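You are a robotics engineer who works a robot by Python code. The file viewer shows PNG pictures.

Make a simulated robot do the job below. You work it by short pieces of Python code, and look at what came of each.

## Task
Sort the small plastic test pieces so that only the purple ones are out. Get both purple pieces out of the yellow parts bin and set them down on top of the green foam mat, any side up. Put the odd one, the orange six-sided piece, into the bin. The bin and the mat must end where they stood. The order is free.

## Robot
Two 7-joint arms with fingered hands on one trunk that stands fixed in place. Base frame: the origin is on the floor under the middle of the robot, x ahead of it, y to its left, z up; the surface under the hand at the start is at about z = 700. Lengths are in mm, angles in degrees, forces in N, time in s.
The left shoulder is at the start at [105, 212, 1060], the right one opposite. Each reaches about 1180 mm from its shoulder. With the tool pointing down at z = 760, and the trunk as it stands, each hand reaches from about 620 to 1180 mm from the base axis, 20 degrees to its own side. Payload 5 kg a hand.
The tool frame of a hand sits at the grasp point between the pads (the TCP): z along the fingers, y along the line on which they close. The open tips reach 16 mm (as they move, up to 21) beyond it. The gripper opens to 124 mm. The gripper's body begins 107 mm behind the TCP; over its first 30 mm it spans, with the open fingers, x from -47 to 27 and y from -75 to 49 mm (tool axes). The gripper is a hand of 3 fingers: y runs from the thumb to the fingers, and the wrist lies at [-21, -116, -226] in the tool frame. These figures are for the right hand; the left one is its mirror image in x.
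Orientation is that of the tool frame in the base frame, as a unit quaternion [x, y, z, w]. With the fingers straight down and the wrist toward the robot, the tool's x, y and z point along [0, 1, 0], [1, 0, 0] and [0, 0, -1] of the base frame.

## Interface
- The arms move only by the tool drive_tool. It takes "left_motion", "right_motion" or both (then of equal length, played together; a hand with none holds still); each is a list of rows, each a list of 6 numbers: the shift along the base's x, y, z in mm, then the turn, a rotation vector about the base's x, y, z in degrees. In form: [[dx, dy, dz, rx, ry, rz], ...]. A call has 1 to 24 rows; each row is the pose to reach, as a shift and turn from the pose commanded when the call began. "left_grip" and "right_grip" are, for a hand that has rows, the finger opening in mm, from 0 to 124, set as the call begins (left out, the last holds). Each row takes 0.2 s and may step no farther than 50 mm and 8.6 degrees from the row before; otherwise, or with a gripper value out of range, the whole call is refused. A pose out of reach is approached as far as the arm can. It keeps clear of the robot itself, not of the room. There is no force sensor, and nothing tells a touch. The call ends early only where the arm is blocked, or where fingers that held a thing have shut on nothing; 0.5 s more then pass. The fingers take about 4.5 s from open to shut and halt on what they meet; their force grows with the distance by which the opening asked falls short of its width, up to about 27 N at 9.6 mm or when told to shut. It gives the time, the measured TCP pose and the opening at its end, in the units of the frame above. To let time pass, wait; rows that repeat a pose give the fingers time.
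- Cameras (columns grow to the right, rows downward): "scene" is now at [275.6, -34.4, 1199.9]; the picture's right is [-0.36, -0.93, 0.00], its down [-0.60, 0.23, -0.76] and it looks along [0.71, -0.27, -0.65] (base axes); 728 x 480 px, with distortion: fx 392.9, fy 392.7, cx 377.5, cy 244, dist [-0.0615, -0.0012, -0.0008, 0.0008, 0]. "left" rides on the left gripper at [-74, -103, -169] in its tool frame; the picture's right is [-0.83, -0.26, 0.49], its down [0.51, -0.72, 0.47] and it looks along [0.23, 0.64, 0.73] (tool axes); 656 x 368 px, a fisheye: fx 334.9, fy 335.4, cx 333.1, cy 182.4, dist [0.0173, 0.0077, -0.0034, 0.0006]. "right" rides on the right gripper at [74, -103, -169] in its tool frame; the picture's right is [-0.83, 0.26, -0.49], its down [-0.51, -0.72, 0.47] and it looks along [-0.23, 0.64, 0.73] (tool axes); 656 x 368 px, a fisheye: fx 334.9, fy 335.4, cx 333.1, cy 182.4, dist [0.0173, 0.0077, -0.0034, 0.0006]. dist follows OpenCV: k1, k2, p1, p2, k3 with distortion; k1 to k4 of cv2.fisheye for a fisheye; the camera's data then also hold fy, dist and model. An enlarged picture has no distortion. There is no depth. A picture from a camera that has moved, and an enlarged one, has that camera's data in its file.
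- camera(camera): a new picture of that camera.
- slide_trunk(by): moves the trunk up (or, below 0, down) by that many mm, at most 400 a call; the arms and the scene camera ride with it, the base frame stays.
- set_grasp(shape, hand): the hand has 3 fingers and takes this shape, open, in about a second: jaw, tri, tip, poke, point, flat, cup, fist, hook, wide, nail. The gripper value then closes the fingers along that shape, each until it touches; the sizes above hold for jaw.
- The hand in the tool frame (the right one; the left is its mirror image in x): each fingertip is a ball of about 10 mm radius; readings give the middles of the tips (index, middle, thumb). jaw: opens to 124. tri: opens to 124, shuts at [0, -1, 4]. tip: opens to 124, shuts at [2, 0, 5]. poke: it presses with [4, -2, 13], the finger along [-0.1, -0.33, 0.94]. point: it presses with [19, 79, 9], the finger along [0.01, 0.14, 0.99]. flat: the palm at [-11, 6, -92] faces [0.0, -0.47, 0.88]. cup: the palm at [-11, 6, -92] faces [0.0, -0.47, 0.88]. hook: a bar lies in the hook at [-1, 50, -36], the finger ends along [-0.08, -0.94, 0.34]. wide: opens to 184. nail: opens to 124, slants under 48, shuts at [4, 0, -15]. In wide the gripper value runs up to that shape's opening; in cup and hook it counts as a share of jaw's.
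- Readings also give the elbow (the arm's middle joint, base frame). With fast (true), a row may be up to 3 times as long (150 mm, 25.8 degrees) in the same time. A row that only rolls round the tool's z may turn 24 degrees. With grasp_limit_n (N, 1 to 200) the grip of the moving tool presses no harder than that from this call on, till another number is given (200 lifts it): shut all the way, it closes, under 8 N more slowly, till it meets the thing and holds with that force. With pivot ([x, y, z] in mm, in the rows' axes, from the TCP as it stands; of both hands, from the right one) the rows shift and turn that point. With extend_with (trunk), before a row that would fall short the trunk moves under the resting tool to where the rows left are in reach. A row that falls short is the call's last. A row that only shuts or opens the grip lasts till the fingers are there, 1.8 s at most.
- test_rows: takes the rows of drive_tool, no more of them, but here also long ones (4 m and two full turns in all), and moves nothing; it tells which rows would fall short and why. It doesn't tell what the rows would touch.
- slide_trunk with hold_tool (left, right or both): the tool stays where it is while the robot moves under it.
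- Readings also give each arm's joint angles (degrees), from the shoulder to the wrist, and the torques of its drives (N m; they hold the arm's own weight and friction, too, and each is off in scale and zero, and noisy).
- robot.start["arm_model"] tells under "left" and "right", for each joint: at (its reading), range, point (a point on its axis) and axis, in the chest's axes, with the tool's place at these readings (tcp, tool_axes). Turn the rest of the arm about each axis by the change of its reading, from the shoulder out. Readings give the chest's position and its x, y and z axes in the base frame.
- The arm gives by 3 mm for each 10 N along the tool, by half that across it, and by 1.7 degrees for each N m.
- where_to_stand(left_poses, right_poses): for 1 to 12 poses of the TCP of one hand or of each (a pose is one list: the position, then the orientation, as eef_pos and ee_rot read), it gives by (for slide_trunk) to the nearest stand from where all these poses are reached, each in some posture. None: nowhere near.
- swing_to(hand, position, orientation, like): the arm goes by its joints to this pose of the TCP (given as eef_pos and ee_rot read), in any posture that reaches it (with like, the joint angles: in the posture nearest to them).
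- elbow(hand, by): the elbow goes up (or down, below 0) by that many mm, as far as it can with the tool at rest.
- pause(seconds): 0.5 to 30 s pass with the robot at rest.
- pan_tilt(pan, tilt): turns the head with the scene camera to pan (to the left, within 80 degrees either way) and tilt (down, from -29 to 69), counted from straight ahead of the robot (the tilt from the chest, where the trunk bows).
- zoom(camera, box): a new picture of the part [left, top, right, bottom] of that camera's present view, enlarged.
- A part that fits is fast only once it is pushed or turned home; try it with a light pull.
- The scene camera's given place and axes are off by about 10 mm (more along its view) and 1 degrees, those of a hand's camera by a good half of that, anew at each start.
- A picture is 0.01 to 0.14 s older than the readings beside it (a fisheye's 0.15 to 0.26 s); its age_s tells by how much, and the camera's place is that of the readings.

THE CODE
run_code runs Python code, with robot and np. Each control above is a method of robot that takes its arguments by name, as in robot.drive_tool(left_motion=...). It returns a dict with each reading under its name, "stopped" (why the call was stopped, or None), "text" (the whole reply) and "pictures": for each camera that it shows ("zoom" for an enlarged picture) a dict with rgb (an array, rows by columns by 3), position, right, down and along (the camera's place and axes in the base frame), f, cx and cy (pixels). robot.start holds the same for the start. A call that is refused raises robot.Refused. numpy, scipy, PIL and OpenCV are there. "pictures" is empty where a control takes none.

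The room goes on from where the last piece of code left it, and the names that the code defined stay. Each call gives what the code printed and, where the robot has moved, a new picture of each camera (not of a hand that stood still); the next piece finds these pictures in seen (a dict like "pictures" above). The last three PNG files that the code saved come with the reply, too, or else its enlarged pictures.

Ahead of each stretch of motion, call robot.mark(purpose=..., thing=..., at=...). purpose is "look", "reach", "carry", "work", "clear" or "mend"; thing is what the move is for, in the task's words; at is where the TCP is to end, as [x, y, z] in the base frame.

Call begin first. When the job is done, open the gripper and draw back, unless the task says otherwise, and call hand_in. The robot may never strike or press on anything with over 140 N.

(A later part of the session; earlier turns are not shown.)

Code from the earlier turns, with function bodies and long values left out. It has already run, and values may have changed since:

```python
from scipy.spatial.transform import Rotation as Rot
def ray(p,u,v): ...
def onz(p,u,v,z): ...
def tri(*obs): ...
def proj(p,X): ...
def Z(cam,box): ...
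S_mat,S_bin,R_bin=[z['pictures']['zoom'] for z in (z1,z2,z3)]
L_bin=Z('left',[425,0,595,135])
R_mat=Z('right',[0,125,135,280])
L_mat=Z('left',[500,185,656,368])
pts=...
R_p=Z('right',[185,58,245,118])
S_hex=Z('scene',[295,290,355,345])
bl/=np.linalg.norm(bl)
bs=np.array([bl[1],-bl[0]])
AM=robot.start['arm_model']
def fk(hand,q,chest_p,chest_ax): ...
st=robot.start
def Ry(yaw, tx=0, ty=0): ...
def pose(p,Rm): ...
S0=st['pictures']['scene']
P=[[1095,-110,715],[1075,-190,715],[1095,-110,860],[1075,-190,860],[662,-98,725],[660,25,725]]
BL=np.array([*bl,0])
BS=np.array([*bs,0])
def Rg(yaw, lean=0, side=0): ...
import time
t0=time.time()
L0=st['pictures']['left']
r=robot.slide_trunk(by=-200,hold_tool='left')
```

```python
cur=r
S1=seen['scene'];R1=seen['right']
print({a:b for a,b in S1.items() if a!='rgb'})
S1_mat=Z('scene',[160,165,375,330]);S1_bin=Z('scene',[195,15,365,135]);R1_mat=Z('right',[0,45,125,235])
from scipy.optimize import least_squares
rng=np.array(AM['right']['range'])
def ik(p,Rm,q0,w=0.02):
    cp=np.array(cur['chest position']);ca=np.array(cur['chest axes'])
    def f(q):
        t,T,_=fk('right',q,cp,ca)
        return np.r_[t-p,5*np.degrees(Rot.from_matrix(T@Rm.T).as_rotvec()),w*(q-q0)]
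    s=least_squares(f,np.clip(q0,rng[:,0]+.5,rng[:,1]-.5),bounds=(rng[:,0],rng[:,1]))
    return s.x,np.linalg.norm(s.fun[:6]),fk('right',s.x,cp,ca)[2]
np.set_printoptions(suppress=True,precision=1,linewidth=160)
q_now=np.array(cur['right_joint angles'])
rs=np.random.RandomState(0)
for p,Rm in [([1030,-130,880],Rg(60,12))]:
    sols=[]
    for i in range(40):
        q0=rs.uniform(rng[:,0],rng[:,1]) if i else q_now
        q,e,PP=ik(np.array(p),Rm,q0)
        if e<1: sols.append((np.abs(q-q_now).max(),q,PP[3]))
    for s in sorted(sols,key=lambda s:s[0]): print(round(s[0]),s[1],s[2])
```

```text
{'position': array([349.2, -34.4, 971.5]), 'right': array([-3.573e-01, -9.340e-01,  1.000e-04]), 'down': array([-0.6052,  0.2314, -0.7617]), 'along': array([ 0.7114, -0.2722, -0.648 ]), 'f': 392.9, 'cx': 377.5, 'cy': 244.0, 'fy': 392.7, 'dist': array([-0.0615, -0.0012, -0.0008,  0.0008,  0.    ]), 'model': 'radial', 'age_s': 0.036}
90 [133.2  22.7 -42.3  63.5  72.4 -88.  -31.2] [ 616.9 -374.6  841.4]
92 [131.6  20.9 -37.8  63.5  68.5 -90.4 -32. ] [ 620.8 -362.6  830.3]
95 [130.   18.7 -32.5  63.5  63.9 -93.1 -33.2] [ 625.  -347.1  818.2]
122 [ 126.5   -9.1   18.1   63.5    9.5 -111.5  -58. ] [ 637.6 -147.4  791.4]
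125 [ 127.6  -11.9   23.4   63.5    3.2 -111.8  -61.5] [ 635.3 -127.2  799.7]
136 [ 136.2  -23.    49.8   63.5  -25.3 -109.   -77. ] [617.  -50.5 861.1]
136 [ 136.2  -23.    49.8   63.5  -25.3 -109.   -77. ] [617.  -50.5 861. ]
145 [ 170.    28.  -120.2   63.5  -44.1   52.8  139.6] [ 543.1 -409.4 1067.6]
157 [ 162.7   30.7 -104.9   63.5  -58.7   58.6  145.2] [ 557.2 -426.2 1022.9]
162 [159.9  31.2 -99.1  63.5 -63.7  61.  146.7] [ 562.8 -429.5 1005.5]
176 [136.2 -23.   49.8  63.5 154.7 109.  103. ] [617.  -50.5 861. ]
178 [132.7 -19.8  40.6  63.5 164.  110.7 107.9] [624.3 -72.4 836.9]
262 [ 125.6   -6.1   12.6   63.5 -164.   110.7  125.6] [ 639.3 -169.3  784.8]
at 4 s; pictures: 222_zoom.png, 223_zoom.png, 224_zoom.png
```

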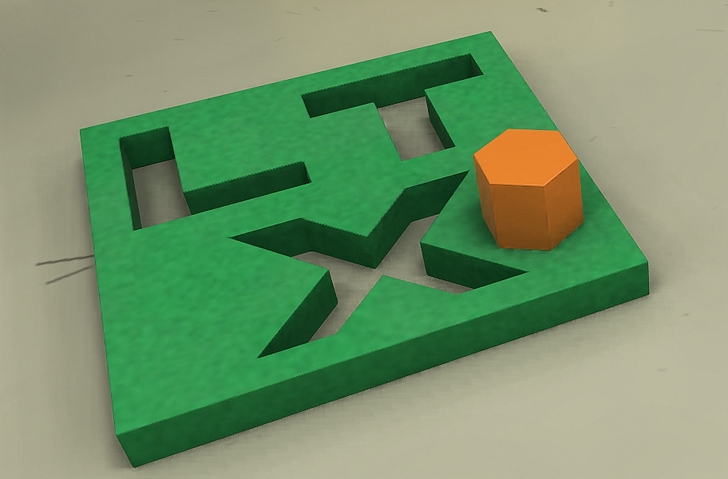

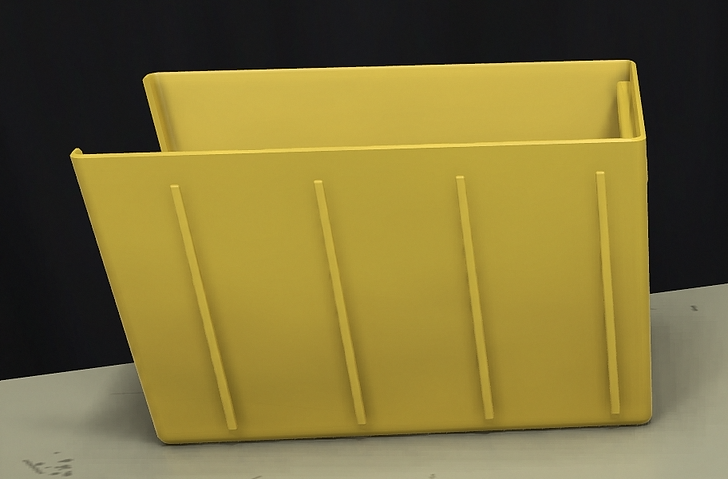

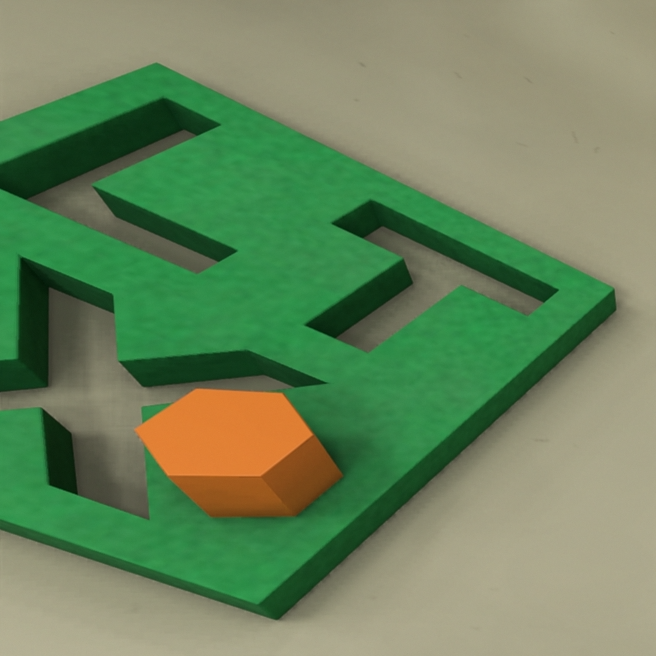

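```python
add={
'mat_FL':[(S1_mat,80,129),(R1_mat,157,63)],'mat_FR':[(S1_mat,491,31),(R1_mat,614,289)],'mat_NR':[(S1_mat,648,262),(R1_mat,259,604)],'mat_NL':[(S1_mat,116,434)],
'X_fl':[(S1_mat,229,238),(R1_mat,20,256)],'X_nl':[(S1_mat,257,358)],'X_nr':[(S1_mat,529,271),(R1_mat,149,519)],'X_fr':[(S1_mat,468,170),(R1_mat,329,384)],
'bin_NLtop':[(S1_bin,75,155)],'bin_NRtop':[(S1_bin,645,138)],'bin_FRtop':[(S1_bin,633,60)],'bin_FLtop':[(S1_bin,148,74)],'bin_NLbot':[(S1_bin,161,443)],'bin_NRbot':[(S1_bin,649,423)],
'rib1':[(S1_bin,174,185)],'rib2':[(S1_bin,318,181)],'rib3':[(S1_bin,460,177)],'rib4':[(S1_bin,601,172)],'hex':[(S1_mat,526,155),(R1_mat,226,432)]}
for k in add: pts[k]=pts[k][:3 if k!='mat_NL' else 2]+add[k]
for p in (S_mat,S_bin,S1_mat,S1_bin,S_hex,S0,S1): p['cam']='scene'
for p in (R_mat,R_bin,R1_mat,R_p,R1): p['cam']='right'
for p in (L_mat,L_bin): p['cam']='left'
CI={'scene':0,'right':1,'left':2}
def corr(p,x):
    c=x[6*CI[p['cam']]:6*CI[p['cam']]+6]
    M=np.stack([p['right'],p['down'],p['along']],1)
    M2=M@Rot.from_rotvec(np.radians(c[3:])).as_matrix()
    q=dict(p);q['position']=p['position']+M@c[:3];q['right'],q['down'],q['along']=M2.T
    return q
levels=[['mat_FL','mat_FR','mat_NR','mat_NL','X_fl','X_nl','X_nr','X_fr'],['bin_NLtop','bin_NRtop','bin_FRtop','bin_FLtop'],['rib1','rib2','rib3','rib4'],['bin_NLbot','bin_NRbot']]
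known=[]
def BA():
    names=list(pts);X0=np.array([tri(*pts[k])[0] for k in names])
    def f(x):
        X=x[18:].reshape(-1,3);res=[];cache={}
        for i,k in enumerate(names):
            for p,u,v in pts[k]:
                if id(p) not in cache: cache[id(p)]=corr(p,x)
                res+=list((proj(cache[id(p)],X[i])[0]-[u,v])/(3 if k.startswith('bin') else 1.5))
        for p,u,v,Xk,s in known: res+=list((proj(corr(p,x),Xk)[0]-[u,v])/s)
        for g in levels:
            z=np.array([X[names.index(k),2] for k in g]);res+=list((z-z.mean())/0.5)
        res+=list(x[:18]/np.array([6,6,10,.6,.6,.6]+[3.5,3.5,5,.35,.35,.35]*2))
        return np.array(res)
    s=least_squares(f,np.r_[np.zeros(18),X0.ravel()])
    cov=np.linalg.inv(s.jac.T@s.jac)
    print('rms',np.sqrt(np.mean(s.fun**2)),'sd',np.sqrt(np.diag(cov))[18:21]);print(s.x[:18].reshape(3,6).round(2).tolist())
    return s.x[:18],dict(zip(names,s.x[18:].reshape(-1,3)))
cx_,W=BA()
for k in W: print(k,W[k])
cp=np.array(cur['chest position']);ca=np.array(cur['chest axes'])
for p,Rm,q0 in [([1030,-130,880],Rg(60,12),[140,28,-60,63,85,-80,-28]),([1030,-130,880],Rg(60,12),[133,23,-42,63,72,-88,-31])]:
    q,e,_=ik(np.array(p),Rm,np.array(q0,float));print(q,e)
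    for s in np.linspace(0,1,11):
        t,T,PP=fk('right',q_now+(q-q_now)*s,cp,ca);print(round(s,1),t,'elbow',PP[3],'wrist',PP[6],(T[:,2]*10))
```

```text
rms 0.5162540795520076 sd [3.1 2.7 3. ]
[[1.84, -5.49, -10.11, -0.42, -0.41, 0.21], [-1.69, -0.43, -2.4, -0.0, -0.65, -0.12], [1.95, -0.19, 4.06, -0.08, 0.07, 0.44]]
mat_FL [783.2  67.6 715.7]
mat_FR [ 798.7 -109.3  715.1]
mat_NR [ 622.8 -124.9  714.9]
mat_NL [607.3  52.  715.5]
X_fl [689.6  14.1 715.7]
X_nl [624.    9.5 715.7]
X_nr [632.2 -83.4 715.8]
X_fr [697.5 -76.5 715.3]
bin_NLtop [1040.    -9.3  821.1]
bin_NRtop [ 978.  -230.2  821. ]
bin_FRtop [1115.4 -269.1  821.1]
bin_FLtop [1178.5  -47.1  821.1]
bin_NLbot [1042.2  -11.6  698.7]
bin_NRbot [ 980.8 -227.3  698.7]
rib1 [1028.1  -44.   809.2]
rib2 [1012.5  -99.9  809. ]
rib3 [ 996.7 -155.7  808.9]
rib4 [ 980.8 -211.6  809. ]
hex [658.6 -92.5 745.6]
[140.2  27.9 -59.2  63.5  85.7 -79.4 -29.5] 0.00018727770931248393
0.0 [ 684.8 -381.1  890. ] elbow [ 204.5 -646.  1048.2] wrist [ 601.9 -402.8 1071.5] [  0.   0. -10.]
0.1 [ 696.5 -459.9  893.3] elbow [ 182.3 -672.4  981.3] wrist [ 603.1 -493.1 1067.8] [ 0.6  0.9 -9.9]
0.2 [ 711.6 -518.2  874.6] elbow [ 183.  -687.3  911. ] wrist [ 611.8 -565.7 1042.1] [ 0.9  1.7 -9.8]
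0.3 [ 737.5 -549.3  841.7] elbow [ 206.8 -690.1  844.9] wrist [ 635.8 -613.  1002.6] [ 1.1  2.4 -9.6]
0.4 [ 776.9 -549.8  805.6] elbow [ 250.9 -680.8  790.2] wrist [ 677.9 -630.1  960.6] [ 1.1  3.  -9.5]
0.5 [ 827.5 -520.1  776.8] elbow [ 310.5 -659.7  752.8] wrist [ 735.5 -615.4  927.6] [ 0.9  3.4 -9.4]
0.6 [ 883.1 -464.4  762.8] elbow [ 379.4 -627.3  736.8] wrist [ 801.4 -570.4  912.4] [ 0.7  3.4 -9.4]
0.7 [ 936.2 -389.3  767.4] elbow [ 450.  -584.6  744.2] wrist [ 866.2 -499.7  919.7] [ 0.5  3.  -9.5]
0.8 [ 980.5 -303.2  790.2] elbow [ 514.8 -532.9  774.1] wrist [ 920.3 -409.6  949.3] [ 0.6  2.1 -9.7]
0.9 [1012.1 -214.3  828.7] elbow [ 567.1 -473.6  823.5] wrist [ 956.5 -307.8  997.4] [ 1.1  0.9 -9.9]
1.0 [1030. -130.  880.] elbow [ 601.4 -408.4  887.3] wrist [ 970.9 -201.4 1058. ] [ 2.  -0.6 -9.8]
[133.2  22.6 -42.1  63.5  72.2 -88.1 -31.2] 3.634041007604154e-05
0.0 [ 684.8 -381.1  890. ] elbow [ 204.5 -646.  1048.2] wrist [ 601.9 -402.8 1071.5] [  0.   0. -10.]
0.1 [ 697.7 -462.8  899. ] elbow [ 184.  -673.4  977.9] wrist [ 601.7 -492.7 1072.6] [  0.7   0.7 -10. ]
0.2 [ 712.2 -526.6  884.4] elbow [ 186.  -688.1  904.2] wrist [ 608.3 -567.  1051.2] [ 1.2  1.3 -9.8]
0.3 [ 736.5 -564.7  853.5] elbow [ 210.6 -689.6  834.3] wrist [ 629.5 -618.  1014.6] [ 1.4  1.9 -9.7]
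0.4 [ 774.3 -572.5  816.7] elbow [ 255.4 -678.   775.4] wrist [ 668.8 -640.3  973.3] [ 1.4  2.5 -9.6]
0.5 [ 824.2 -549.1  785. ] elbow [ 315.7 -653.4  733.4] wrist [ 724.7 -631.2  938.7] [ 1.2  2.8 -9.5]
0.6 [ 880.9 -497.1  767.4] elbow [ 385.5 -616.7  712.2] wrist [ 790.9 -590.7  920.4] [ 1.   2.8 -9.5]
0.7 [ 936.4 -421.7  768.8] elbow [ 457.5 -568.8  713.9] wrist [ 858.1 -521.9  924.1] [ 0.8  2.5 -9.6]
0.8 [ 983.1 -330.3  790. ] elbow [ 524.5 -511.3  738.1] wrist [ 916.  -429.6  950.9] [ 0.9  1.8 -9.8]
0.9 [1015.3 -230.7  828.5] elbow [ 579.6 -445.7  782. ] wrist [ 955.6 -320.4  997.8] [ 1.2  0.8 -9.9]
1.0 [1030. -130.  880.] elbow [ 617.1 -373.9  840.8] wrist [ 970.9 -201.4 1058. ] [ 2.  -0.6 -9.8]
at 4 s; pictures: none, as the robot has not moved
```

```python
def evalswing(qa,qb,verbose=False):
    T_=[];E=[];Wr=[]
    for s in np.linspace(0,1,21):
        t,T,PP=fk('right',qa+(qb-qa)*s,cp,ca);T_.append(t);E.append(PP[3]);Wr.append(PP[6])
        if verbose and round(s*20)%2==0: print(round(s,1),t,'elbow',PP[3],'wrist',PP[6],(T[:,2]*10))
    T_=np.array(T_);E=np.array(E)
    d=T_[-1]-T_[0];u=np.clip((T_-T_[0])@d/(d@d),0,1)
    dev=np.linalg.norm(T_-T_[0]-u[:,None]*d,axis=1).max()
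    return dict(dev=round(dev),L=round(np.linalg.norm(np.diff(T_,axis=0),axis=1).sum()),zmin=round(T_[:,2].min()),ymin=round(T_[:,1].min()),ez=round(E[:,2].min()))
res=[]
for p,yaw,lean in [([720,-350,900],10,3),([770,-310,900],20,5),([850,-250,900],30,8),([850,-200,930],40,8),([940,-180,900],50,10),([1000,-130,920],60,12),([760,-220,930],40,8)]:
    for q1 in (150,160,168):
        Rm=Rg(yaw,lean)
        def f(q):
            t,T,_=fk('right',q,cp,ca)
            return np.r_[t-p,5*np.degrees(Rot.from_matrix(T@Rm.T).as_rotvec()),q[0]-q1]
        s=least_squares(f,[q1,45,-70,100,95,-85,10],bounds=(rng[:,0],rng[:,1]))
        print(p,yaw,s.x,round(s.cost,2),evalswing(q_now,s.x))
```

```text
[720, -350, 900] 10 [150.   73.1 -67.3 117.2  85.9 -87.2  34. ] 0.0 {'dev': 101, 'L': 265, 'zmin': 854, 'ymin': -475, 'ez': 853}
[720, -350, 900] 10 [160.   74.  -79.  117.2  87.5 -84.   34.1] 0.0 {'dev': 102, 'L': 272, 'zmin': 851, 'ymin': -476, 'ez': 858}
[720, -350, 900] 10 [168.   74.2 -88.2 117.3  88.8 -81.6  34.2] 0.0 {'dev': 103, 'L': 277, 'zmin': 848, 'ymin': -477, 'ez': 861}
[770, -310, 900] 20 [150.   67.1 -69.9 111.9  86.4 -81.7  25.3] 0.0 {'dev': 101, 'L': 324, 'zmin': 845, 'ymin': -477, 'ez': 841}
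[770, -310, 900] 20 [160.   68.1 -82.1 111.9  88.9 -77.5  25.5] 0.0 {'dev': 101, 'L': 326, 'zmin': 842, 'ymin': -476, 'ez': 849}
[770, -310, 900] 20 [168.   68.2 -91.8 111.9  90.9 -74.3  25.5] 0.0 {'dev': 100, 'L': 329, 'zmin': 839, 'ymin': -475, 'ez': 853}
[850, -250, 900] 30 [150.   57.1 -73.3 102.2  85.9 -75.8  15.4] 0.0 {'dev': 114, 'L': 435, 'zmin': 827, 'ymin': -486, 'ez': 819}
[850, -250, 900] 30 [160.   58.  -86.5 102.2  90.1 -69.9  15.6] 0.0 {'dev': 110, 'L': 431, 'zmin': 825, 'ymin': -482, 'ez': 830}
[850, -250, 900] 30 [168.   57.9 -97.1 102.2  93.5 -65.4  15.5] 0.0 {'dev': 107, 'L': 430, 'zmin': 821, 'ymin': -478, 'ez': 835}
[850, -200, 930] 40 [150.   51.2 -69.8  98.3  90.3 -78.4   7.7] 0.0 {'dev': 109, 'L': 478, 'zmin': 836, 'ymin': -483, 'ez': 808}
[850, -200, 930] 40 [160.   52.7 -83.6  98.3  95.9 -71.6   7.3] 0.0 {'dev': 104, 'L': 471, 'zmin': 834, 'ymin': -478, 'ez': 821}
[850, -200, 930] 40 [168.   52.8 -94.6  98.3 100.3 -66.4   6.5] 0.0 {'dev': 100, 'L': 467, 'zmin': 831, 'ymin': -473, 'ez': 828}
[940, -180, 900] 50 [150.   43.8 -75.9  83.7  94.9 -71.8 -10.6] 0.0 {'dev': 154, 'L': 591, 'zmin': 801, 'ymin': -504, 'ez': 789}
[940, -180, 900] 50 [160.   44.6 -91.5  83.7 103.5 -64.1 -11.9] 0.0 {'dev': 146, 'L': 577, 'zmin': 796, 'ymin': -494, 'ez': 803}
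[940, -180, 900] 50 [ 168.    43.8 -104.    83.7  111.1  -58.2  -14.1] 0.0 {'dev': 138, 'L': 573, 'zmin': 791, 'ymin': -484, 'ez': 808}
[1000, -130, 920] 60 [150.   32.3 -73.7  67.4  97.7 -74.6 -26.4] 0.0 {'dev': 195, 'L': 731, 'zmin': 784, 'ymin': -528, 'ez': 764}
[1000, -130, 920] 60 [160.   33.3 -92.6  67.4 111.5 -65.7 -28.8] 0.0 {'dev': 181, 'L': 709, 'zmin': 774, 'ymin': -511, 'ez': 779}
[1000, -130, 920] 60 [ 168.    32.1 -107.8   67.4  123.8  -59.2  -32.7] 0.0 {'dev': 171, 'L': 703, 'zmin': 764, 'ymin': -496, 'ez': 786}
[760, -220, 930] 40 [150.   59.4 -66.3 111.   93.2 -80.8  12.9] 0.0 {'dev': 83, 'L': 372, 'zmin': 854, 'ymin': -460, 'ez': 826}
[760, -220, 930] 40 [160.   61.  -79.  111.   96.8 -75.2  12.4] 0.0 {'dev': 82, 'L': 371, 'zmin': 852, 'ymin': -459, 'ez': 838}
[760, -220, 930] 40 [168.   61.4 -89.  111.   99.5 -71.1  11.8] 0.0 {'dev': 81, 'L': 371, 'zmin': 850, 'ymin': -457, 'ez': 843}
at 4 s; pictures: none, as the robot has not moved
```

```python
robot.mark(purpose='reach',thing='purple piece in the yellow parts bin',at=[1085,-105,720])
def Rof(r): return Rot.from_quat(r['right_ee_rot']).as_matrix()
def show(r):
    print('stopped',r['stopped'],'t',r['clock'])
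    for k in ('right_eef_pos','right_ee_rot','right_finger_gap','right_fingertips','right_joint angles','right_joint torques','right_elbow','chest position','left_eef_pos'): print(' ',k,r.get(k))
cur=robot.swing_to(hand='right',position=[760,-220,930],orientation=pose([0,0,0],Rg(40,8))[3:],like=[160,61,-79,111,96.8,-75.2,12.4])
show(cur)
from scipy.spatial.transform import Slerp
cmd_p=np.array([760.,-220,930]);cmd_R=Rg(40,8)
def rel(p,Rm): return [float(x) for x in np.r_[np.array(p)-cmd_p,np.degrees(Rot.from_matrix(Rm@cmd_R.T).as_rotvec())]]
for yaw,lean in ((60,12),(66,12),(74,15)):
    Rm=Rg(yaw,lean)
    print(robot.test_rows(right_motion=[rel([1055,-110,870],Rm),rel([1070,-105,790],Rm),rel([1085,-105,720],Rm)])['text'])
```

```text
stopped None t 10.4
  right_eef_pos [761.4, -220.4, 928.9]
  right_ee_rot [0.422, 0.904, 0.011, 0.067]
  right_finger_gap 124.0
  right_fingertips [[8.5, 70.8, 4.0], [-15.9, 71.5, 5.0], [0.6, -71.6, 2.5]]
  right_joint angles [155.5, 60.5, -73.8, 110.7, 95.4, -77.3, 12.5]
  right_joint torques [30.82, -8.22, 15.13, -4.97, -0.39, 1.3, 0.48]
  right_elbow [412.2, -611.2, 937.9]
  chest position [149.5, 0.8, 861.9]
  left_eef_pos [763.6, 198.2, 1045.9]
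every row is in reach
right fingertips at the last pose, as now bent (base frame): [[1113.0, -39.0, 718.0], [1135.0, -51.0, 722.0], [1050.0, -168.0, 715.0]]
every row is in reach
right fingertips at the last pose, as now bent (base frame): [[1106.0, -37.0, 716.0], [1129.0, -46.0, 720.0], [1056.0, -171.0, 716.0]]
every row is in reach
right fingertips at the last pose, as now bent (base frame): [[1097.0, -35.0, 714.0], [1121.0, -40.0, 719.0], [1066.0, -174.0, 718.0]]
at 10 s; pictures: scene, right
```

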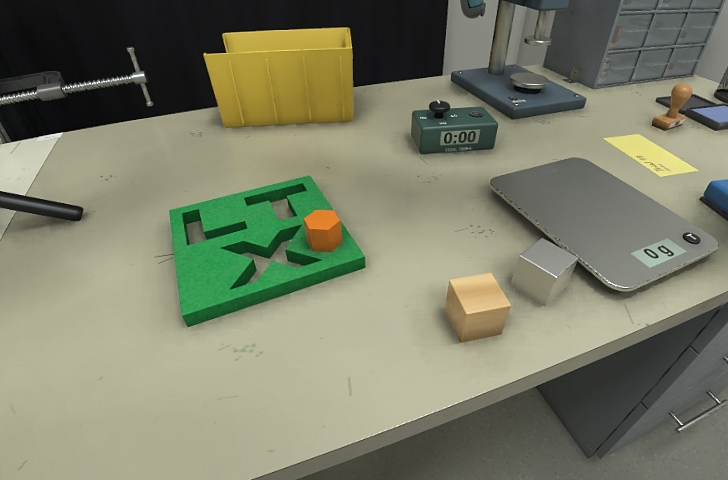

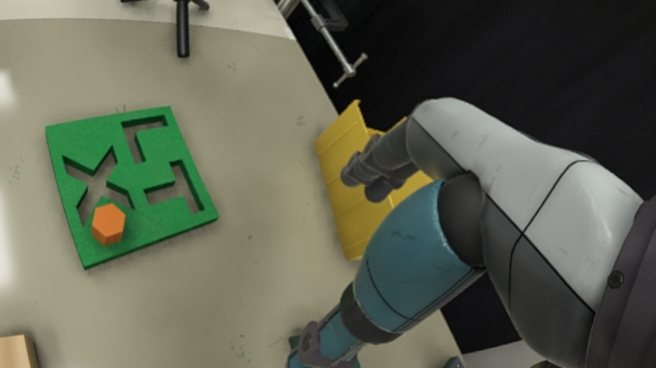

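```python
R2_mat=Z('right',[40,95,225,280]);R2_mat['cam']='right'
robot.pan_tilt(pan=-8,tilt=20)
def path(wps,step=40,astep=6.5):
    # wps: list of (pos,R); piecewise straight rows from the commanded pose
    rows=[];p0,R0_=cmd_p,cmd_R
    for w in wps:
        p1,R1_=np.array(w[0],float),w[1];stp=w[2] if len(w)>2 else step
        rv=Rot.from_matrix(R1_@R0_.T).as_rotvec()
        n=max(1,int(np.ceil(max(np.linalg.norm(p1-p0)/stp,np.degrees(np.linalg.norm(rv))/astep))))
        for i in range(1,n+1): rows.append(rel(p0+(p1-p0)*i/n,Rot.from_rotvec(rv*i/n).as_matrix()@R0_))
        p0,R0_=p1,R1_
    return rows
def go(wps,grip=None,test=False,**kw):
    global cmd_p,cmd_R,cur
    rows=path(wps)
    t=robot.test_rows(right_motion=rows)['text']
    if test or 'every row is in reach' not in t:
        print(len(rows),'rows; NOT MOVED:',t);return False
    a=dict(right_motion=rows,**kw)
    if grip is not None: a['right_grip']=grip
    cur=robot.drive_tool(**a)
    if cur['stopped']: cmd_p,cmd_R=np.array(cur['right_eef_pos']),Rof(cur);print(cur['text'])
    else: cmd_p,cmd_R=np.array(wps[-1][0],float),wps[-1][1]
    show(cur);print('  err',np.array(cur['right_eef_pos'])-cmd_p,np.degrees(Rot.from_matrix(Rof(cur)@cmd_R.T).as_rotvec()))
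    return not cur['stopped']
go([([1060,-110,875],Rg(68,13))],grip=60)
```

```text
stopped None t 14.1
  right_eef_pos [1058.8, -109.4, 875.0]
  right_ee_rot [0.19, 0.975, -0.01, 0.112]
  right_finger_gap 59.1
  right_fingertips [[7.2, 40.0, 4.7], [-15.4, 38.3, 4.7], [0.3, -41.2, 2.9]]
  right_joint angles [146.8, 23.6, -72.0, 51.6, 99.0, -75.4, -43.0]
  right_joint torques [51.2, -3.06, 11.95, 1.88, 0.45, 1.02, 0.46]
  right_elbow [608.3, -373.3, 932.3]
  chest position [149.0, -1.5, 861.4]
  left_eef_pos [762.4, 198.4, 1048.4]
  err [-1.2  0.6  0. ] [ 0.1  0.  -0. ]
at 14 s; pictures: scene, right, 230_zoom.png
```

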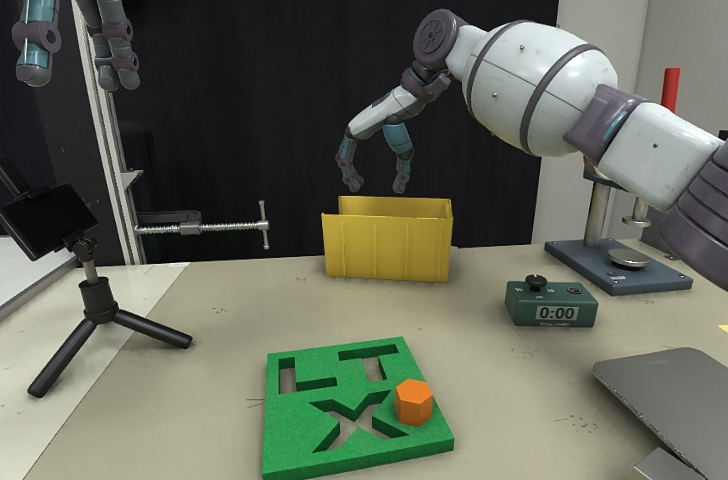

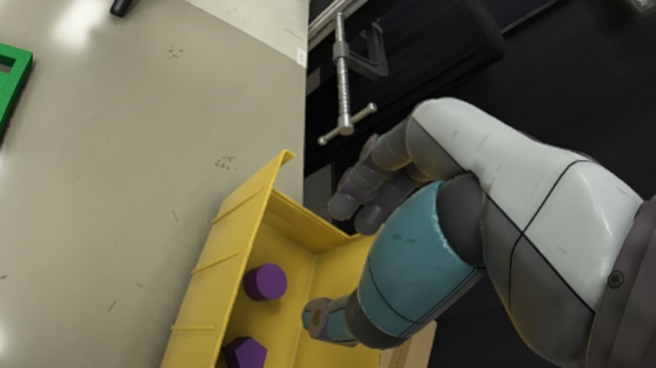

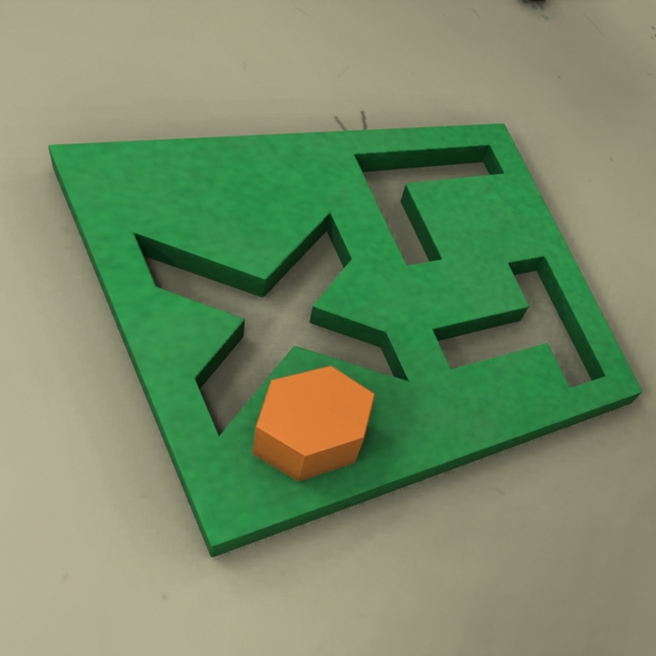

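```python
c3=cur
R3_bin=Z('right',[150,140,380,368]);R3_bin['cam']='right'
R3_p=Z('right',[205,250,320,368]);R3_p['cam']='right'
S3_h=Z('scene',[290,60,490,290]);S3_h['cam']='scene'
```

```text
at 14 s; pictures: 235_zoom.png, 236_zoom.png, 237_zoom.png
```

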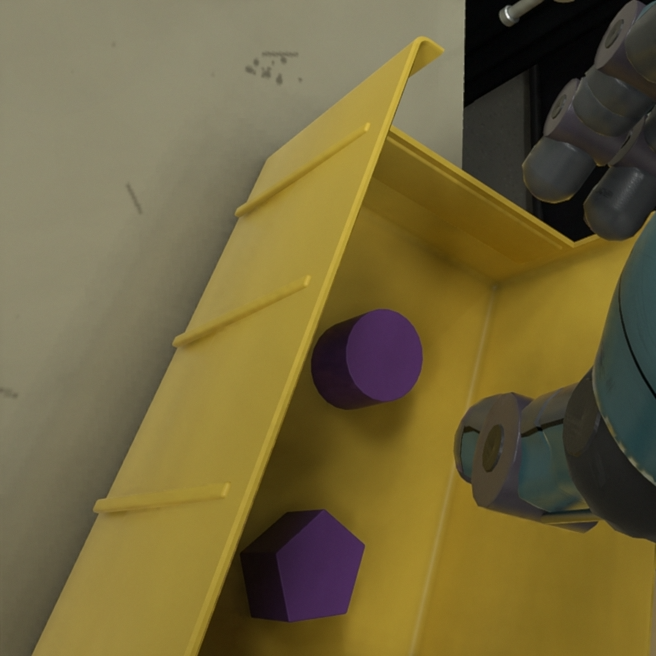

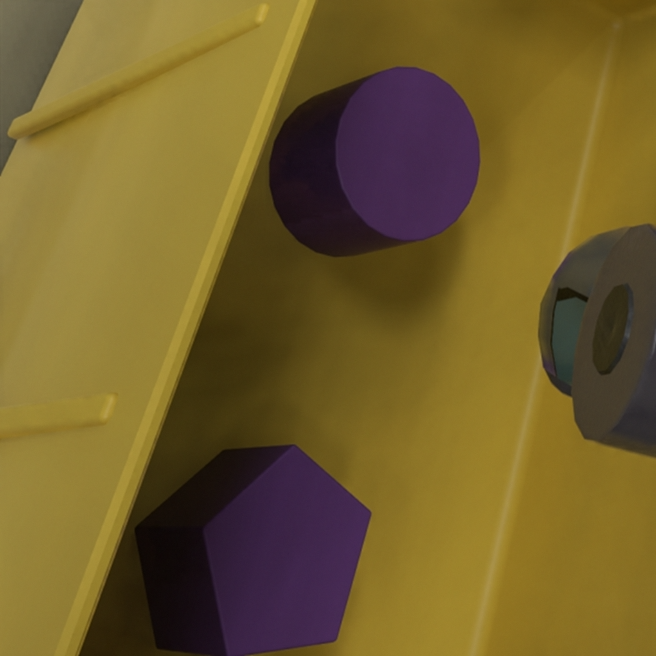

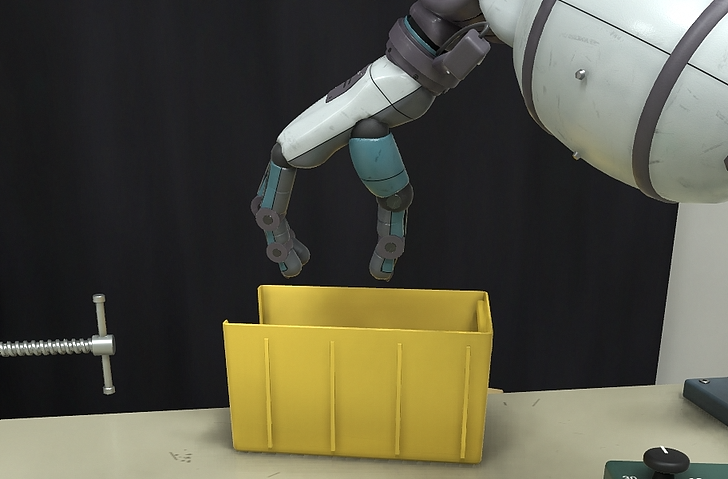

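```python
add={'mat_FL':[(R2_mat,504,123)],'mat_FR':[(R2_mat,641,391)],'mat_NR':[(R2_mat,212,546)],'mat_NL':[(R2_mat,49,145)],'X_fl':[(R2_mat,330,212)],'X_nl':[(R2_mat,133,232)],'X_nr':[(R2_mat,219,436)],'X_fr':[(R2_mat,408,381)],'hex':[(R2_mat,316,410)],
'rib1':[(R3_bin,367,127),(S3_h,266.5,339)],'rib2':[(R3_bin,307,281),(S3_h,333,342)],'rib3':[(R3_bin,226,490),(S3_h,400,344)],'rib4':[(S3_h,469,347)],'bin_NLtop':[(R3_bin,419,39),(S3_h,224,323)],'bin_NRtop':[(S3_h,492,333)],'bin_FRtop':[(S3_h,487,291)],'bin_FLtop':[(S3_h,260,286)],'bin_NLbot':[(S3_h,234,451)],'bin_NRbot':[(S3_h,481,463)]}
for k in add: pts[k]+=add[k]
pts['pentA']=[(R_p,422,413),(R3_p,371,513)]
pts['pentB']=[(R_p,480,468),(R3_p,336,641)]
def tool2base(r,v): return np.array(r['right_eef_pos'])+Rof(r)@np.array(v,float)
print(proj(corr(R3_bin,cx_),np.array([tool2base(c3,v) for v in c3['right_fingertips']])))
print(proj(corr(S3_h,cx_),np.array([tool2base(c3,v) for v in c3['right_fingertips']])))
cx_,W=BA()
for k in W: print(k,W[k])
print(proj(corr(R3_bin,cx_),np.array([tool2base(c3,v) for v in c3['right_fingertips']])))
print(proj(corr(S3_h,cx_),np.array([tool2base(c3,v) for v in c3['right_fingertips']])))
bc=np.mean([W[k][:2] for k in levels[1]],0)
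print('bc',bc,[( ((W[k][:2]-bc)@bs).round(1),((W[k][:2]-bc)@bl).round(1)) for k in levels[1]])
C=lambda p:corr(p,cx_)
def sl(X): return np.array([(X[:2]-bc)@bs,(X[:2]-bc)@bl])
for z in (728,733):
    V=np.array([onz(C(R3_bin),u,v,z) for u,v in [(323,509),(365,545),(346,613),(289,622),(277,552)]])
    print(z,'pent',V.mean(0),sl(V.mean(0)),np.linalg.norm(V-V.mean(0),axis=1),np.degrees(np.arctan2(*(V-V.mean(0))[:,1::-1].T)))
    Vc=np.array([onz(C(R3_p),u,v,z) for u,v in [(405,67),(480,158),(405,241),(336,150),(460,95),(460,212),(355,210),(357,90)]])
    s=least_squares(lambda a:np.linalg.norm(Vc[:,:2]-a[:2],axis=1)-a[2],[*Vc[:,:2].mean(0),15]);print('cyl',s.x,sl(s.x),s.fun)
for z in (698,701,704): print(z,onz(C(R3_p),135,528,z),onz(C(R3_p),224,450,z),'top',onz(C(R3_p),203,530,z+30),onz(C(R3_p),295,444,z+30))
# hand outline in the tool's y,z
def ontool(p,r,u,v,x=0):
    o,d=ray(p,u,v);Rm=Rof(r);o=Rm.T@(o-r['right_eef_pos']);d=Rm.T@d
    return o+d*(x-o[0])/d[0]
for n,(u,v,x) in dict(idxtip=(291,267,7),thtip=(381,269,0),dip=(265,253,8),pip=(255,219,8),pipm=(251,205,-15),mcp=(271,150,8),th_ip=(405,247,0),th_mcp=(413,193,0),th_cmc=(396,140,0),heel=(432,105,0),cam=(465,75,50),cam2=(490,45,50),palm=(320,165,0)).items(): print(n,ontool(C(S3_h),c3,u,v,x))
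```

```text
[[575.  156.7]
 [634.  197.2]
 [522.6 427.7]]
[[291.1 259.4]
 [300.  249.2]
 [382.  260.4]]
rms 0.610931199190334 sd [0.9 1.  2.5]
[[3.59, -7.33, -7.81, -0.24, -0.72, -0.12], [2.8, -3.14, 0.83, 0.38, -0.82, -0.39], [0.1, -2.01, 3.84, -0.19, -0.21, -0.0]]
mat_FL [787.4  68.4 715.3]
mat_FR [ 804.2 -109.1  714.7]
mat_NR [ 627.9 -126.3  714.4]
mat_NL [610.6  51.2 715. ]
X_fl [693.7  13.9 715.3]
X_nl [628.    8.7 715. ]
X_nr [637.  -84.7 715.2]
X_fr [702.5 -77.1 714.9]
bin_NLtop [1046.2   -6.8  821.9]
bin_NRtop [ 985.5 -229.1  821.9]
bin_FRtop [1124.4 -267.3  822.1]
bin_FLtop [1185.9  -43.4  822. ]
bin_NLbot [1048.3   -9.1  699. ]
bin_NRbot [ 988.6 -226.4  699.1]
rib1 [1034.9  -41.7  809.8]
rib2 [1019.6  -97.9  809.7]
rib3 [1004.4 -153.9  809.6]
rib4 [ 988.3 -210.5  809.8]
hex [663.4 -93.5 745.2]
pentA [1093.2 -167.7  729.9]
pentB [1087.8 -188.9  729.4]
[[562.5 171.7]
 [622.5 213. ]
 [503.6 450.7]]
[[294.1 263.4]
 [303.1 253.2]
 [385.2 264.9]]
bc [1085.5 -136.6] [(np.float64(-74.8), np.float64(113.2)), (np.float64(-69.4), np.float64(-117.2)), (np.float64(74.6), np.float64(-114.0)), (np.float64(69.5), np.float64(118.1))]
728 pent [1076.8 -174.1  728. ] [  2.4 -38.4] [18.8 18.7 18.8 18.9 18.4] [  94.1   20.5  -51.8 -122.9  163.1]
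cyl [1098.1  -96.8   18.7] [ 0.6 41.8] [-0.   0.1  0.3 -0.1  0.2 -0.4  0.  -0. ]
733 pent [1074.1 -173.9  733. ] [ -0.3 -39. ] [18.5 18.4 18.5 18.6 18. ] [  94.1   20.5  -51.8 -122.9  163.1]
cyl [1095.   -97.9   18.4] [-2.  39.8] [-0.   0.1  0.3 -0.1  0.2 -0.4  0.  -0. ]
698 [1058.9 -169.3  698. ] [1076.  -155.5  698. ] top [1059.  -169.5  728. ] [1076.2 -155.3  728. ]
701 [1057.6 -169.2  701. ] [1074.5 -155.6  701. ] top [1057.5 -169.5  731. ] [1074.6 -155.4  731. ]
704 [1056.3 -169.2  704. ] [1073.  -155.7  704. ] top [1056.1 -169.4  734. ] [1072.9 -155.5  734. ]
idxtip [ 7.  43.2  8.6]
thtip [  0.  -37.4   7.3]
dip [ 8.  66.3 -3.6]
pip [  8.   72.6 -35.1]
pipm [-15.   84.2 -38.6]
mcp [  8.   52.7 -96.3]
th_ip [  0.  -58.5 -15. ]
th_mcp [  0.  -64.7 -63.1]
th_cmc [   0.   -50.4 -106. ]
heel [   0.   -78.5 -133.9]
cam [  50.  -108.2 -167.3]
cam2 [  50.  -123.9 -186.8]
palm [  0.   13.6 -82.9]
at 14 s; pictures: none, as the robot has not moved
```

```python
S3_f=Z('scene',[325,115,425,200]);S3_f['cam']='scene'
L3=Z('left',[425,0,595,135]);L3['cam']='left'
R3_f=Z('right',[255,110,425,280]);R3_f['cam']='right'
```

```text
at 14 s; pictures: 238_zoom.png, 239_zoom.png, 240_zoom.png
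```

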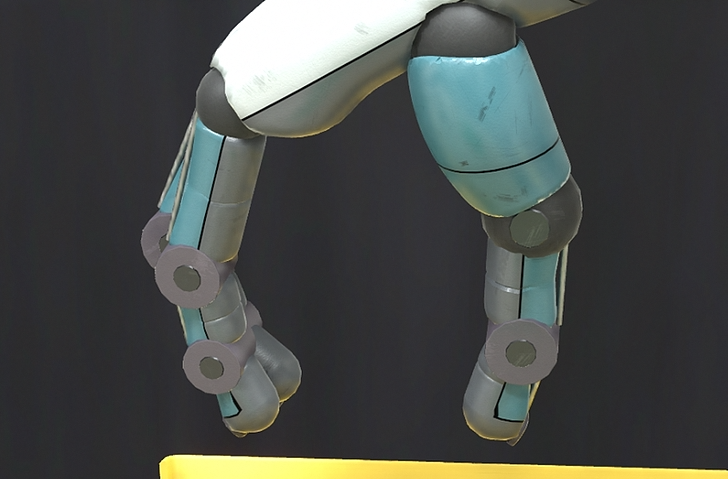

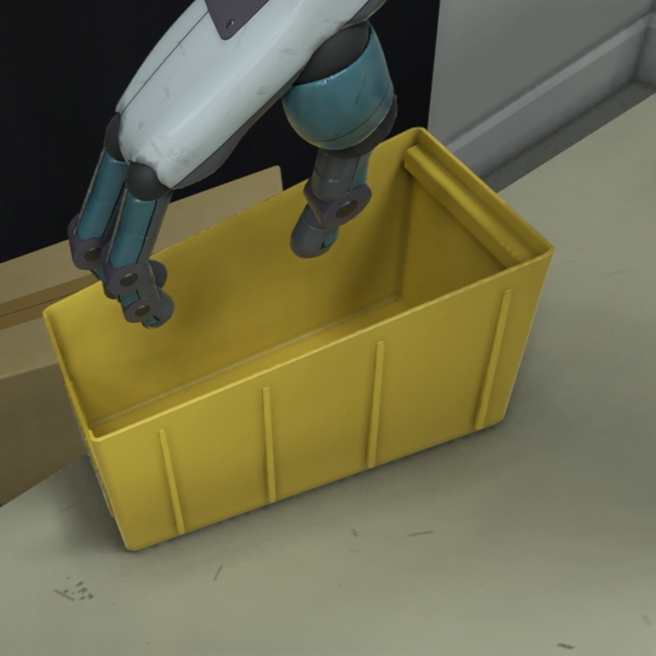

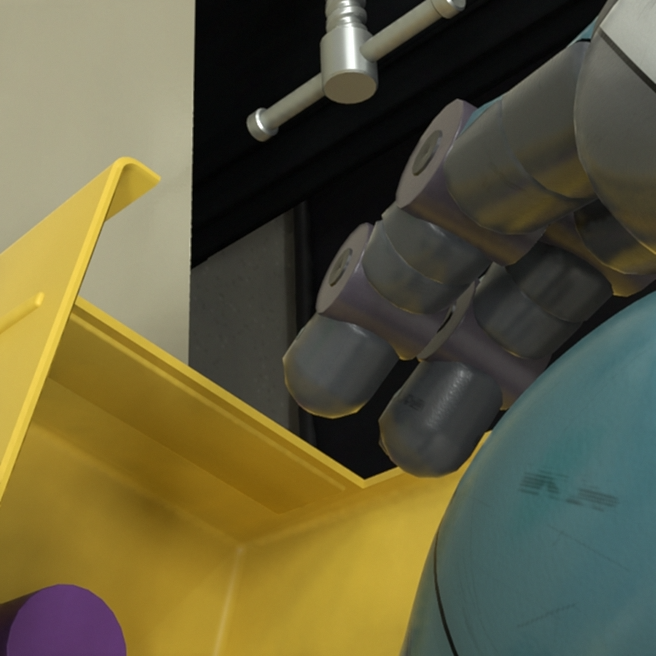

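```python
tips=[tool2base(c3,v) for v in c3['right_fingertips']]
obs_t={0:[(S3_f,250,404),(L3,156,309),(R3_f,334,367)],1:[(S3_f,272,375),(L3,151,276),(R3_f,430,428)],2:[(S3_f,494,411),(L3,309,239),(R3_bin,492,440)]}
def b2t(r,X): return Rof(r).T@(np.array(X)-r['right_eef_pos'])
for i,o in obs_t.items():
    X,e=tri(*[(C(p),u,v) for p,u,v in o]);print(b2t(c3,X),e,c3['right_fingertips'][i])
known=[(p,u,v,tips[i],{'scene':3,'left':2.5,'right':4}[p['cam']]) for i,o in obs_t.items() for p,u,v in o]
cx_,W=BA()
for i,o in obs_t.items():
    X,e=tri(*[(C(p),u,v) for p,u,v in o]);print(b2t(c3,X),e,c3['right_fingertips'][i])
for k in W: print(k,W[k])
bc=np.mean([W[k][:2] for k in levels[1]],0)
bl=W['bin_NLtop'][:2]+W['bin_FLtop'][:2]-W['bin_NRtop'][:2]-W['bin_FRtop'][:2];bl/=np.linalg.norm(bl);bs=np.array([bl[1],-bl[0]])
print('bc',bc,np.degrees(np.arctan2(bl[1],bl[0])),[sl(W[k]) for k in levels[1]])
for n,o in dict(i_pip=[(S3_f,186,278),(L3,128,280),(R3_f,427,152)],i_dip=[(S3_f,211,367),(L3,143,310),(R3_f,340,268)],m_pip=[(S3_f,171,242),(L3,92,255)],t_ip=[(S3_f,521,353),(L3,346,209),(R3_bin,493,450)]).items():
    X,e=tri(*[(C(p),u,v) for p,u,v in o]);print(n,b2t(c3,X),e)
for n,o in dict(lip_far=[(R_bin,298,205),(R3_f,365,483)],floor_far=[(R_bin,291,282),(R3_f,240,545)],rail_top=[(S_bin,559,94),(L3,404,152),(S1_bin,618,82)],floor_back=[(L3,399,298),(L_bin,399,298)]).items():
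    if n=='floor_back': X=onz(C(L3),399,298,702);e=0
    else: X,e=tri(*[(C(p),u,v) for p,u,v in o])
    print(n,X,sl(X),e)
for z in (729,732):
    V=np.array([onz(C(R3_bin),u,v,z) for u,v in [(323,509),(365,545),(346,613),(289,622),(277,552)]])
    print(z,'pent',V.mean(0),sl(V.mean(0)),np.linalg.norm(V-V.mean(0),axis=1),np.degrees(np.arctan2(*(V-V.mean(0))[:,1::-1].T)))
    Vc=np.array([onz(C(R3_p),u,v,z) for u,v in [(405,67),(480,158),(405,241),(336,150),(460,95),(460,212),(355,210),(357,90)]])
    s=least_squares(lambda a:np.linalg.norm(Vc[:,:2]-a[:2],axis=1)-a[2],[*Vc[:,:2].mean(0),15]);print('cyl',s.x,sl(s.x))
```

```text
[ 7.9 43.   8.2] [0.9, 0.7, 1.0] [7.2, 40.0, 4.7]
[-15.2  41.8   7.6] [0.7, 0.5, 1.2] [-15.4, 38.3, 4.7]
[  0.6 -36.9   7.6] [0.9, 1.7, 1.9] [0.3, -41.2, 2.9]
rms 0.6753495164529005 sd [0.7 0.6 0.8]
[[4.86, -10.66, -10.59, -0.29, -0.62, -0.03], [3.86, -3.05, -3.28, 0.27, -0.64, -0.24], [0.48, -3.91, 0.15, -0.09, -0.15, 0.09]]
[ 7.4 40.   4.5] [0.7, 0.3, 0.7] [7.2, 40.0, 4.7]
[-15.7  38.7   3.9] [0.7, 0.5, 0.9] [-15.4, 38.3, 4.7]
[  0.4 -39.9   3.8] [0.6, 1.4, 1.6] [0.3, -41.2, 2.9]
mat_FL [786.3  66.  719.8]
mat_FR [ 802.4 -111.2  719.3]
mat_NR [ 626.4 -127.8  719.1]
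mat_NL [609.8  49.3 719.4]
X_fl [692.6  11.8 719.8]
X_nl [627.1   6.8 719.5]
X_nr [635.6 -86.3 719.9]
X_fr [701.  -79.  719.4]
bin_NLtop [1045.1   -9.6  825.9]
bin_NRtop [ 983.4 -231.5  825.9]
bin_FRtop [1122.2 -270.1  826. ]
bin_FLtop [1184.3  -46.6  825.9]
bin_NLbot [1047.   -12.   703.1]
bin_NRbot [ 986.6 -228.9  703.1]
rib1 [1033.6  -44.5  813.8]
rib2 [1018.1 -100.5  813.7]
rib3 [1002.8 -156.2  813.6]
rib4 [ 986.2 -212.9  813.8]
hex [661.9 -95.2 749.8]
pentA [1092.6 -170.1  732.6]
pentB [1087.  -191.3  732.2]
bc [1083.7 -139.5] 74.4603758337019 [array([-72. , 114.7]), array([ -72. , -115.6]), array([  72. , -115.5]), array([ 72. , 116.4])]
i_pip [ 21.1  53.1 -43.1] [1.3, 0.5, 1.2]
i_dip [ 18.7  47.8 -12.6] [1.2, 0.3, 1.2]
m_pip [ -2.6  67.2 -45.8] [0.9, 0.9]
t_ip [ 11.  -51.1 -21.7] [0.5, 0.6, 0.6]
lip_far [1168.1  -49.   776.9] [ 57.  109.8] [0.2, 0.2]
floor_far [1169.3  -53.9  716.3] [ 59.5 105.4] [0.3, 0.3]
rail_top [1125.2 -262.4  815.9] [  72.9 -107.3] [0.9, 0.4, 0.6]
floor_back [1124.5 -267.5  702. ] [  73.6 -112.5] 0
729 pent [1077.  -176.5  729. ] [  3.4 -37.5] [19.  18.9 18.9 19.1 18.5] [  93.8   20.3  -52.  -123.1  162.9]
cyl [1098.8  -98.6   18.9] [ 3.6 43.4]
732 pent [1075.4 -176.4  732. ] [  1.8 -37.8] [18.8 18.7 18.8 18.9 18.3] [  93.8   20.3  -52.  -123.1  162.9]
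cyl [1097.   -99.3   18.7] [ 2.  42.3]
at 14 s; pictures: none, as the robot has not moved
```

```python
BL=np.array([*bl,0]);BS=np.array([*bs,0])
def hand_spheres(g):
    d=(g-59)/2;S=[]
    def cap(a,b,r0,r1=None,n=5):
        r1=r0 if r1 is None else r1
        for t in np.linspace(0,1,n): S.append([*(np.array(a)*(1-t)+np.array(b)*t),r0*(1-t)+r1*t])
    def disc(c,r,hw):
        for a in np.linspace(0,2*np.pi,12,endpoint=False):
            for x in (-hw,0,hw): S.append([c[0]+x,c[1]+(r-1)*np.cos(a),c[2]+(r-1)*np.sin(a),1.3])
    it=[7.2,40+d,4.7];idp=[7.5,48+.8*d,-12.6];ip=[9,53+.5*d,-43];im=[10,38,-97]
    mt=[-15.4,38.3+d,4.7];mdp=[-15,51+.8*d,-13];mp=[-14.5,67.2+.45*d,-46];mm=[-13,44,-100]
    tt=[0,-41-d,3];ti=[0,-51-.8*d,-22];tm=[0,-51-.4*d,-65];tc=[3,-30,-112]
    for a,b in ((it,idp),(idp,ip),(ip,im),(mt,mdp),(mdp,mp),(mp,mm),(tt,ti),(ti,tm)): cap(a,b,10.5 if a in (it,mt,tt) else 11.5)
    cap(tm,tc,18,22)
    disc(idp,10,11);disc(ip,11.5,12);disc(mdp,10,11);disc(mp,11.5,12);disc(ti,11.5,12)
    for x in (-25,-8,10): cap([x,28,-102],[x,-55,-150],17,22,7)
    S.append([74,-103,-169,22])
    return np.array(S)
def boxd(P,lo,hi):
    c=(np.array(lo)+hi)/2;h=(np.array(hi)-lo)/2;q=np.abs(P-c)-h
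    return np.linalg.norm(np.maximum(q,0),axis=1)+np.minimum(q.max(1),0)
BOX=dict(near=([-75,-117,700],[-70,117,826]),far=([70,-117,700],[75,117,826]),back=([-75,-117,700],[75,-112,826]),rail=([-75,-117,800],[75,-103,817]),lip=([-75,107,700],[75,117,777]),fl1=([-75,111,700],[-59,117,826]),fl2=([57,111,700],[75,117,826]))
CYL=np.array([1097.,-99.3]);PEN=np.array([1075.4,-176.4])
def clear(p,Rm,g,others=()):
    S=hand_spheres(g);X=S[:,:3]@Rm.T+p
    Q=np.c_[(X[:,:2]-bc)@bs,(X[:,:2]-bc)@bl,X[:,2]]
    o={k:round(float((boxd(Q,*b)-S[:,3]).min()),1) for k,b in BOX.items()}
    for i,c in enumerate(others):
        q=np.c_[np.linalg.norm(X[:,:2]-c,axis=1)-19,X[:,2]-733]
        o['o%d'%i]=round(float((np.linalg.norm(np.maximum(q,0),axis=1)+np.minimum(q.max(1),0)-S[:,3]).min()),1)
    return o
def tcp_for(c,Rm,zc=719,off=(-2,0,4)): return np.array([*c,zc])-Rm@np.array(off,float)
def tipz(Rm,g=37):
    d=(g-59)/2;return (np.array([[7.2,40+d,4.7],[-15.4,38.3+d,4.7],[0,-41-d,3]])-[-2,0,4])@Rm[2]
for name,c,oth in (('cyl',CYL,[PEN]),('pent',PEN,[]),('pent w cyl',PEN,[CYL])):
    res=[]
    for yaw in range(25,76,5):
        for lean in (0,3,6,9,12,15):
            for side in (-9,-6,-3,0,3,6,9):
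                Rm=Rg(yaw,lean,side);tz=tipz(Rm)
                if np.ptp(tz)>8: continue
                o=clear(tcp_for(c,Rm),Rm,48,oth);res.append((min(o.values()),yaw,lean,side,tz,o))
    print(name)
    for x in sorted(res,key=lambda x:-x[0])[:8]: print(x)
```

```text
cyl
(7.0, 40, 3, -9, array([ 4.3,  3. , -3.7]), {'near': 21.6, 'far': 7.0, 'back': 58.6, 'rail': 55.3, 'lip': 8.5, 'fl1': 65.9, 'fl2': 20.4, 'o0': 14.3})
(7.0, 45, 0, -9, array([ 4. ,  2. , -2.9]), {'near': 28.3, 'far': 8.4, 'back': 58.1, 'rail': 55.1, 'lip': 7.0, 'fl1': 66.3, 'fl2': 18.0, 'o0': 9.4})
(6.0, 35, 6, -6, array([ 3.4,  3.5, -3.4]), {'near': 14.9, 'far': 6.0, 'back': 67.6, 'rail': 64.1, 'lip': 7.2, 'fl1': 60.2, 'fl2': 19.7, 'o0': 20.6})
(5.6, 40, 3, -6, array([ 2.8,  2.2, -2.4]), {'near': 21.4, 'far': 6.9, 'back': 67.2, 'rail': 63.9, 'lip': 5.6, 'fl1': 62.2, 'fl2': 18.3, 'o0': 15.4})
(5.6, 40, 6, -6, array([ 3.3,  3.6, -3.4]), {'near': 17.4, 'far': 10.0, 'back': 66.7, 'rail': 63.2, 'lip': 5.6, 'fl1': 57.9, 'fl2': 19.7, 'o0': 15.9})
(5.5, 30, 9, -3, array([ 2.9,  4.3, -3.6]), {'near': 7.9, 'far': 5.5, 'back': 76.7, 'rail': 72.7, 'lip': 6.5, 'fl1': 54.1, 'fl2': 19.8, 'o0': 26.6})
(4.5, 35, 6, -3, array([ 2. ,  2.9, -2.3]), {'near': 14.6, 'far': 5.8, 'back': 76.2, 'rail': 72.6, 'lip': 4.5, 'fl1': 56.7, 'fl2': 17.3, 'o0': 21.4})
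(4.5, 35, 9, -3, array([ 2.5,  4.3, -3.4]), {'near': 9.5, 'far': 8.9, 'back': 75.4, 'rail': 71.6, 'lip': 4.5, 'fl1': 52.3, 'fl2': 19.5, 'o0': 21.9})
pent
(15.3, 50, 9, 9, array([-4.8,  0. ,  2.8]), {'near': 15.3, 'far': 20.1, 'back': 21.5, 'rail': 16.5, 'lip': 68.3, 'fl1': 95.0, 'fl2': 78.1})
(13.5, 50, 9, 6, array([-3.2,  1. ,  1.5]), {'near': 15.3, 'far': 20.6, 'back': 19.8, 'rail': 13.5, 'lip': 70.4, 'fl1': 97.3, 'fl2': 80.3})
(13.4, 45, 6, 6, array([-3.1,  0.1,  1.9]), {'near': 19.1, 'far': 13.4, 'back': 21.3, 'rail': 15.0, 'lip': 73.4, 'fl1': 102.5, 'fl2': 80.5})
(13.2, 45, 9, 9, array([-4.3,  0.6,  2.3]), {'near': 13.2, 'far': 15.5, 'back': 23.0, 'rail': 18.8, 'lip': 71.2, 'fl1': 96.2, 'fl2': 79.0})
(13.1, 45, 6, 9, array([-4.7, -0.7,  3.2]), {'near': 19.0, 'far': 13.1, 'back': 23.0, 'rail': 18.2, 'lip': 71.2, 'fl1': 98.6, 'fl2': 78.3})
(13.1, 45, 9, 3, array([-1.3,  2.3, -0.3]), {'near': 13.1, 'far': 16.5, 'back': 18.3, 'rail': 13.1, 'lip': 75.7, 'fl1': 102.6, 'fl2': 83.6})
(13.1, 45, 9, 6, array([-2.8,  1.5,  1. ]), {'near': 13.1, 'far': 16.0, 'back': 21.3, 'rail': 15.7, 'lip': 73.4, 'fl1': 100.9, 'fl2': 81.2})
(12.9, 50, 6, 6, array([-3.5, -0.2,  2.3]), {'near': 21.5, 'far': 18.2, 'back': 19.8, 'rail': 12.9, 'lip': 70.4, 'fl1': 98.7, 'fl2': 79.5})
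pent w cyl
(9.1, 35, 9, -3, array([ 2.5,  4.3, -3.4]), {'near': 9.4, 'far': 9.1, 'back': 16.2, 'rail': 10.7, 'lip': 84.5, 'fl1': 114.8, 'fl2': 93.8, 'o0': 11.6})
(8.8, 35, 9, 0, array([ 1.1,  3.6, -2.2]), {'near': 9.3, 'far': 8.8, 'back': 19.8, 'rail': 14.4, 'lip': 82.0, 'fl1': 113.0, 'fl2': 91.0, 'o0': 10.7})
(8.4, 35, 9, 3, array([-0.4,  3. , -1.1]), {'near': 9.3, 'far': 8.4, 'back': 23.4, 'rail': 18.2, 'lip': 79.6, 'fl1': 108.8, 'fl2': 88.5, 'o0': 9.7})
(8.2, 40, 9, -3, array([ 2.2,  4.2, -3.1]), {'near': 11.2, 'far': 13.0, 'back': 13.5, 'rail': 8.2, 'lip': 83.0, 'fl1': 110.3, 'fl2': 90.9, 'o0': 8.5})
(8.0, 35, 9, 6, array([-1.8,  2.3,  0. ]), {'near': 9.2, 'far': 8.0, 'back': 25.4, 'rail': 21.0, 'lip': 77.4, 'fl1': 104.0, 'fl2': 86.0, 'o0': 9.1})
(7.9, 40, 6, 0, array([ 0.2,  2.1, -1. ]), {'near': 17.0, 'far': 9.6, 'back': 17.1, 'rail': 11.6, 'lip': 80.4, 'fl1': 110.2, 'fl2': 87.5, 'o0': 7.9})
(7.8, 40, 6, -3, array([ 1.7,  2.9, -2.2]), {'near': 17.1, 'far': 9.9, 'back': 13.5, 'rail': 7.8, 'lip': 83.0, 'fl1': 111.9, 'fl2': 90.3, 'o0': 8.7})
(7.6, 35, 9, 9, array([-3.3,  1.7,  1.1]), {'near': 9.1, 'far': 7.6, 'back': 27.1, 'rail': 24.1, 'lip': 75.4, 'fl1': 99.4, 'fl2': 83.8, 'o0': 8.4})
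at 14 s; pictures: none, as the robot has not moved
```

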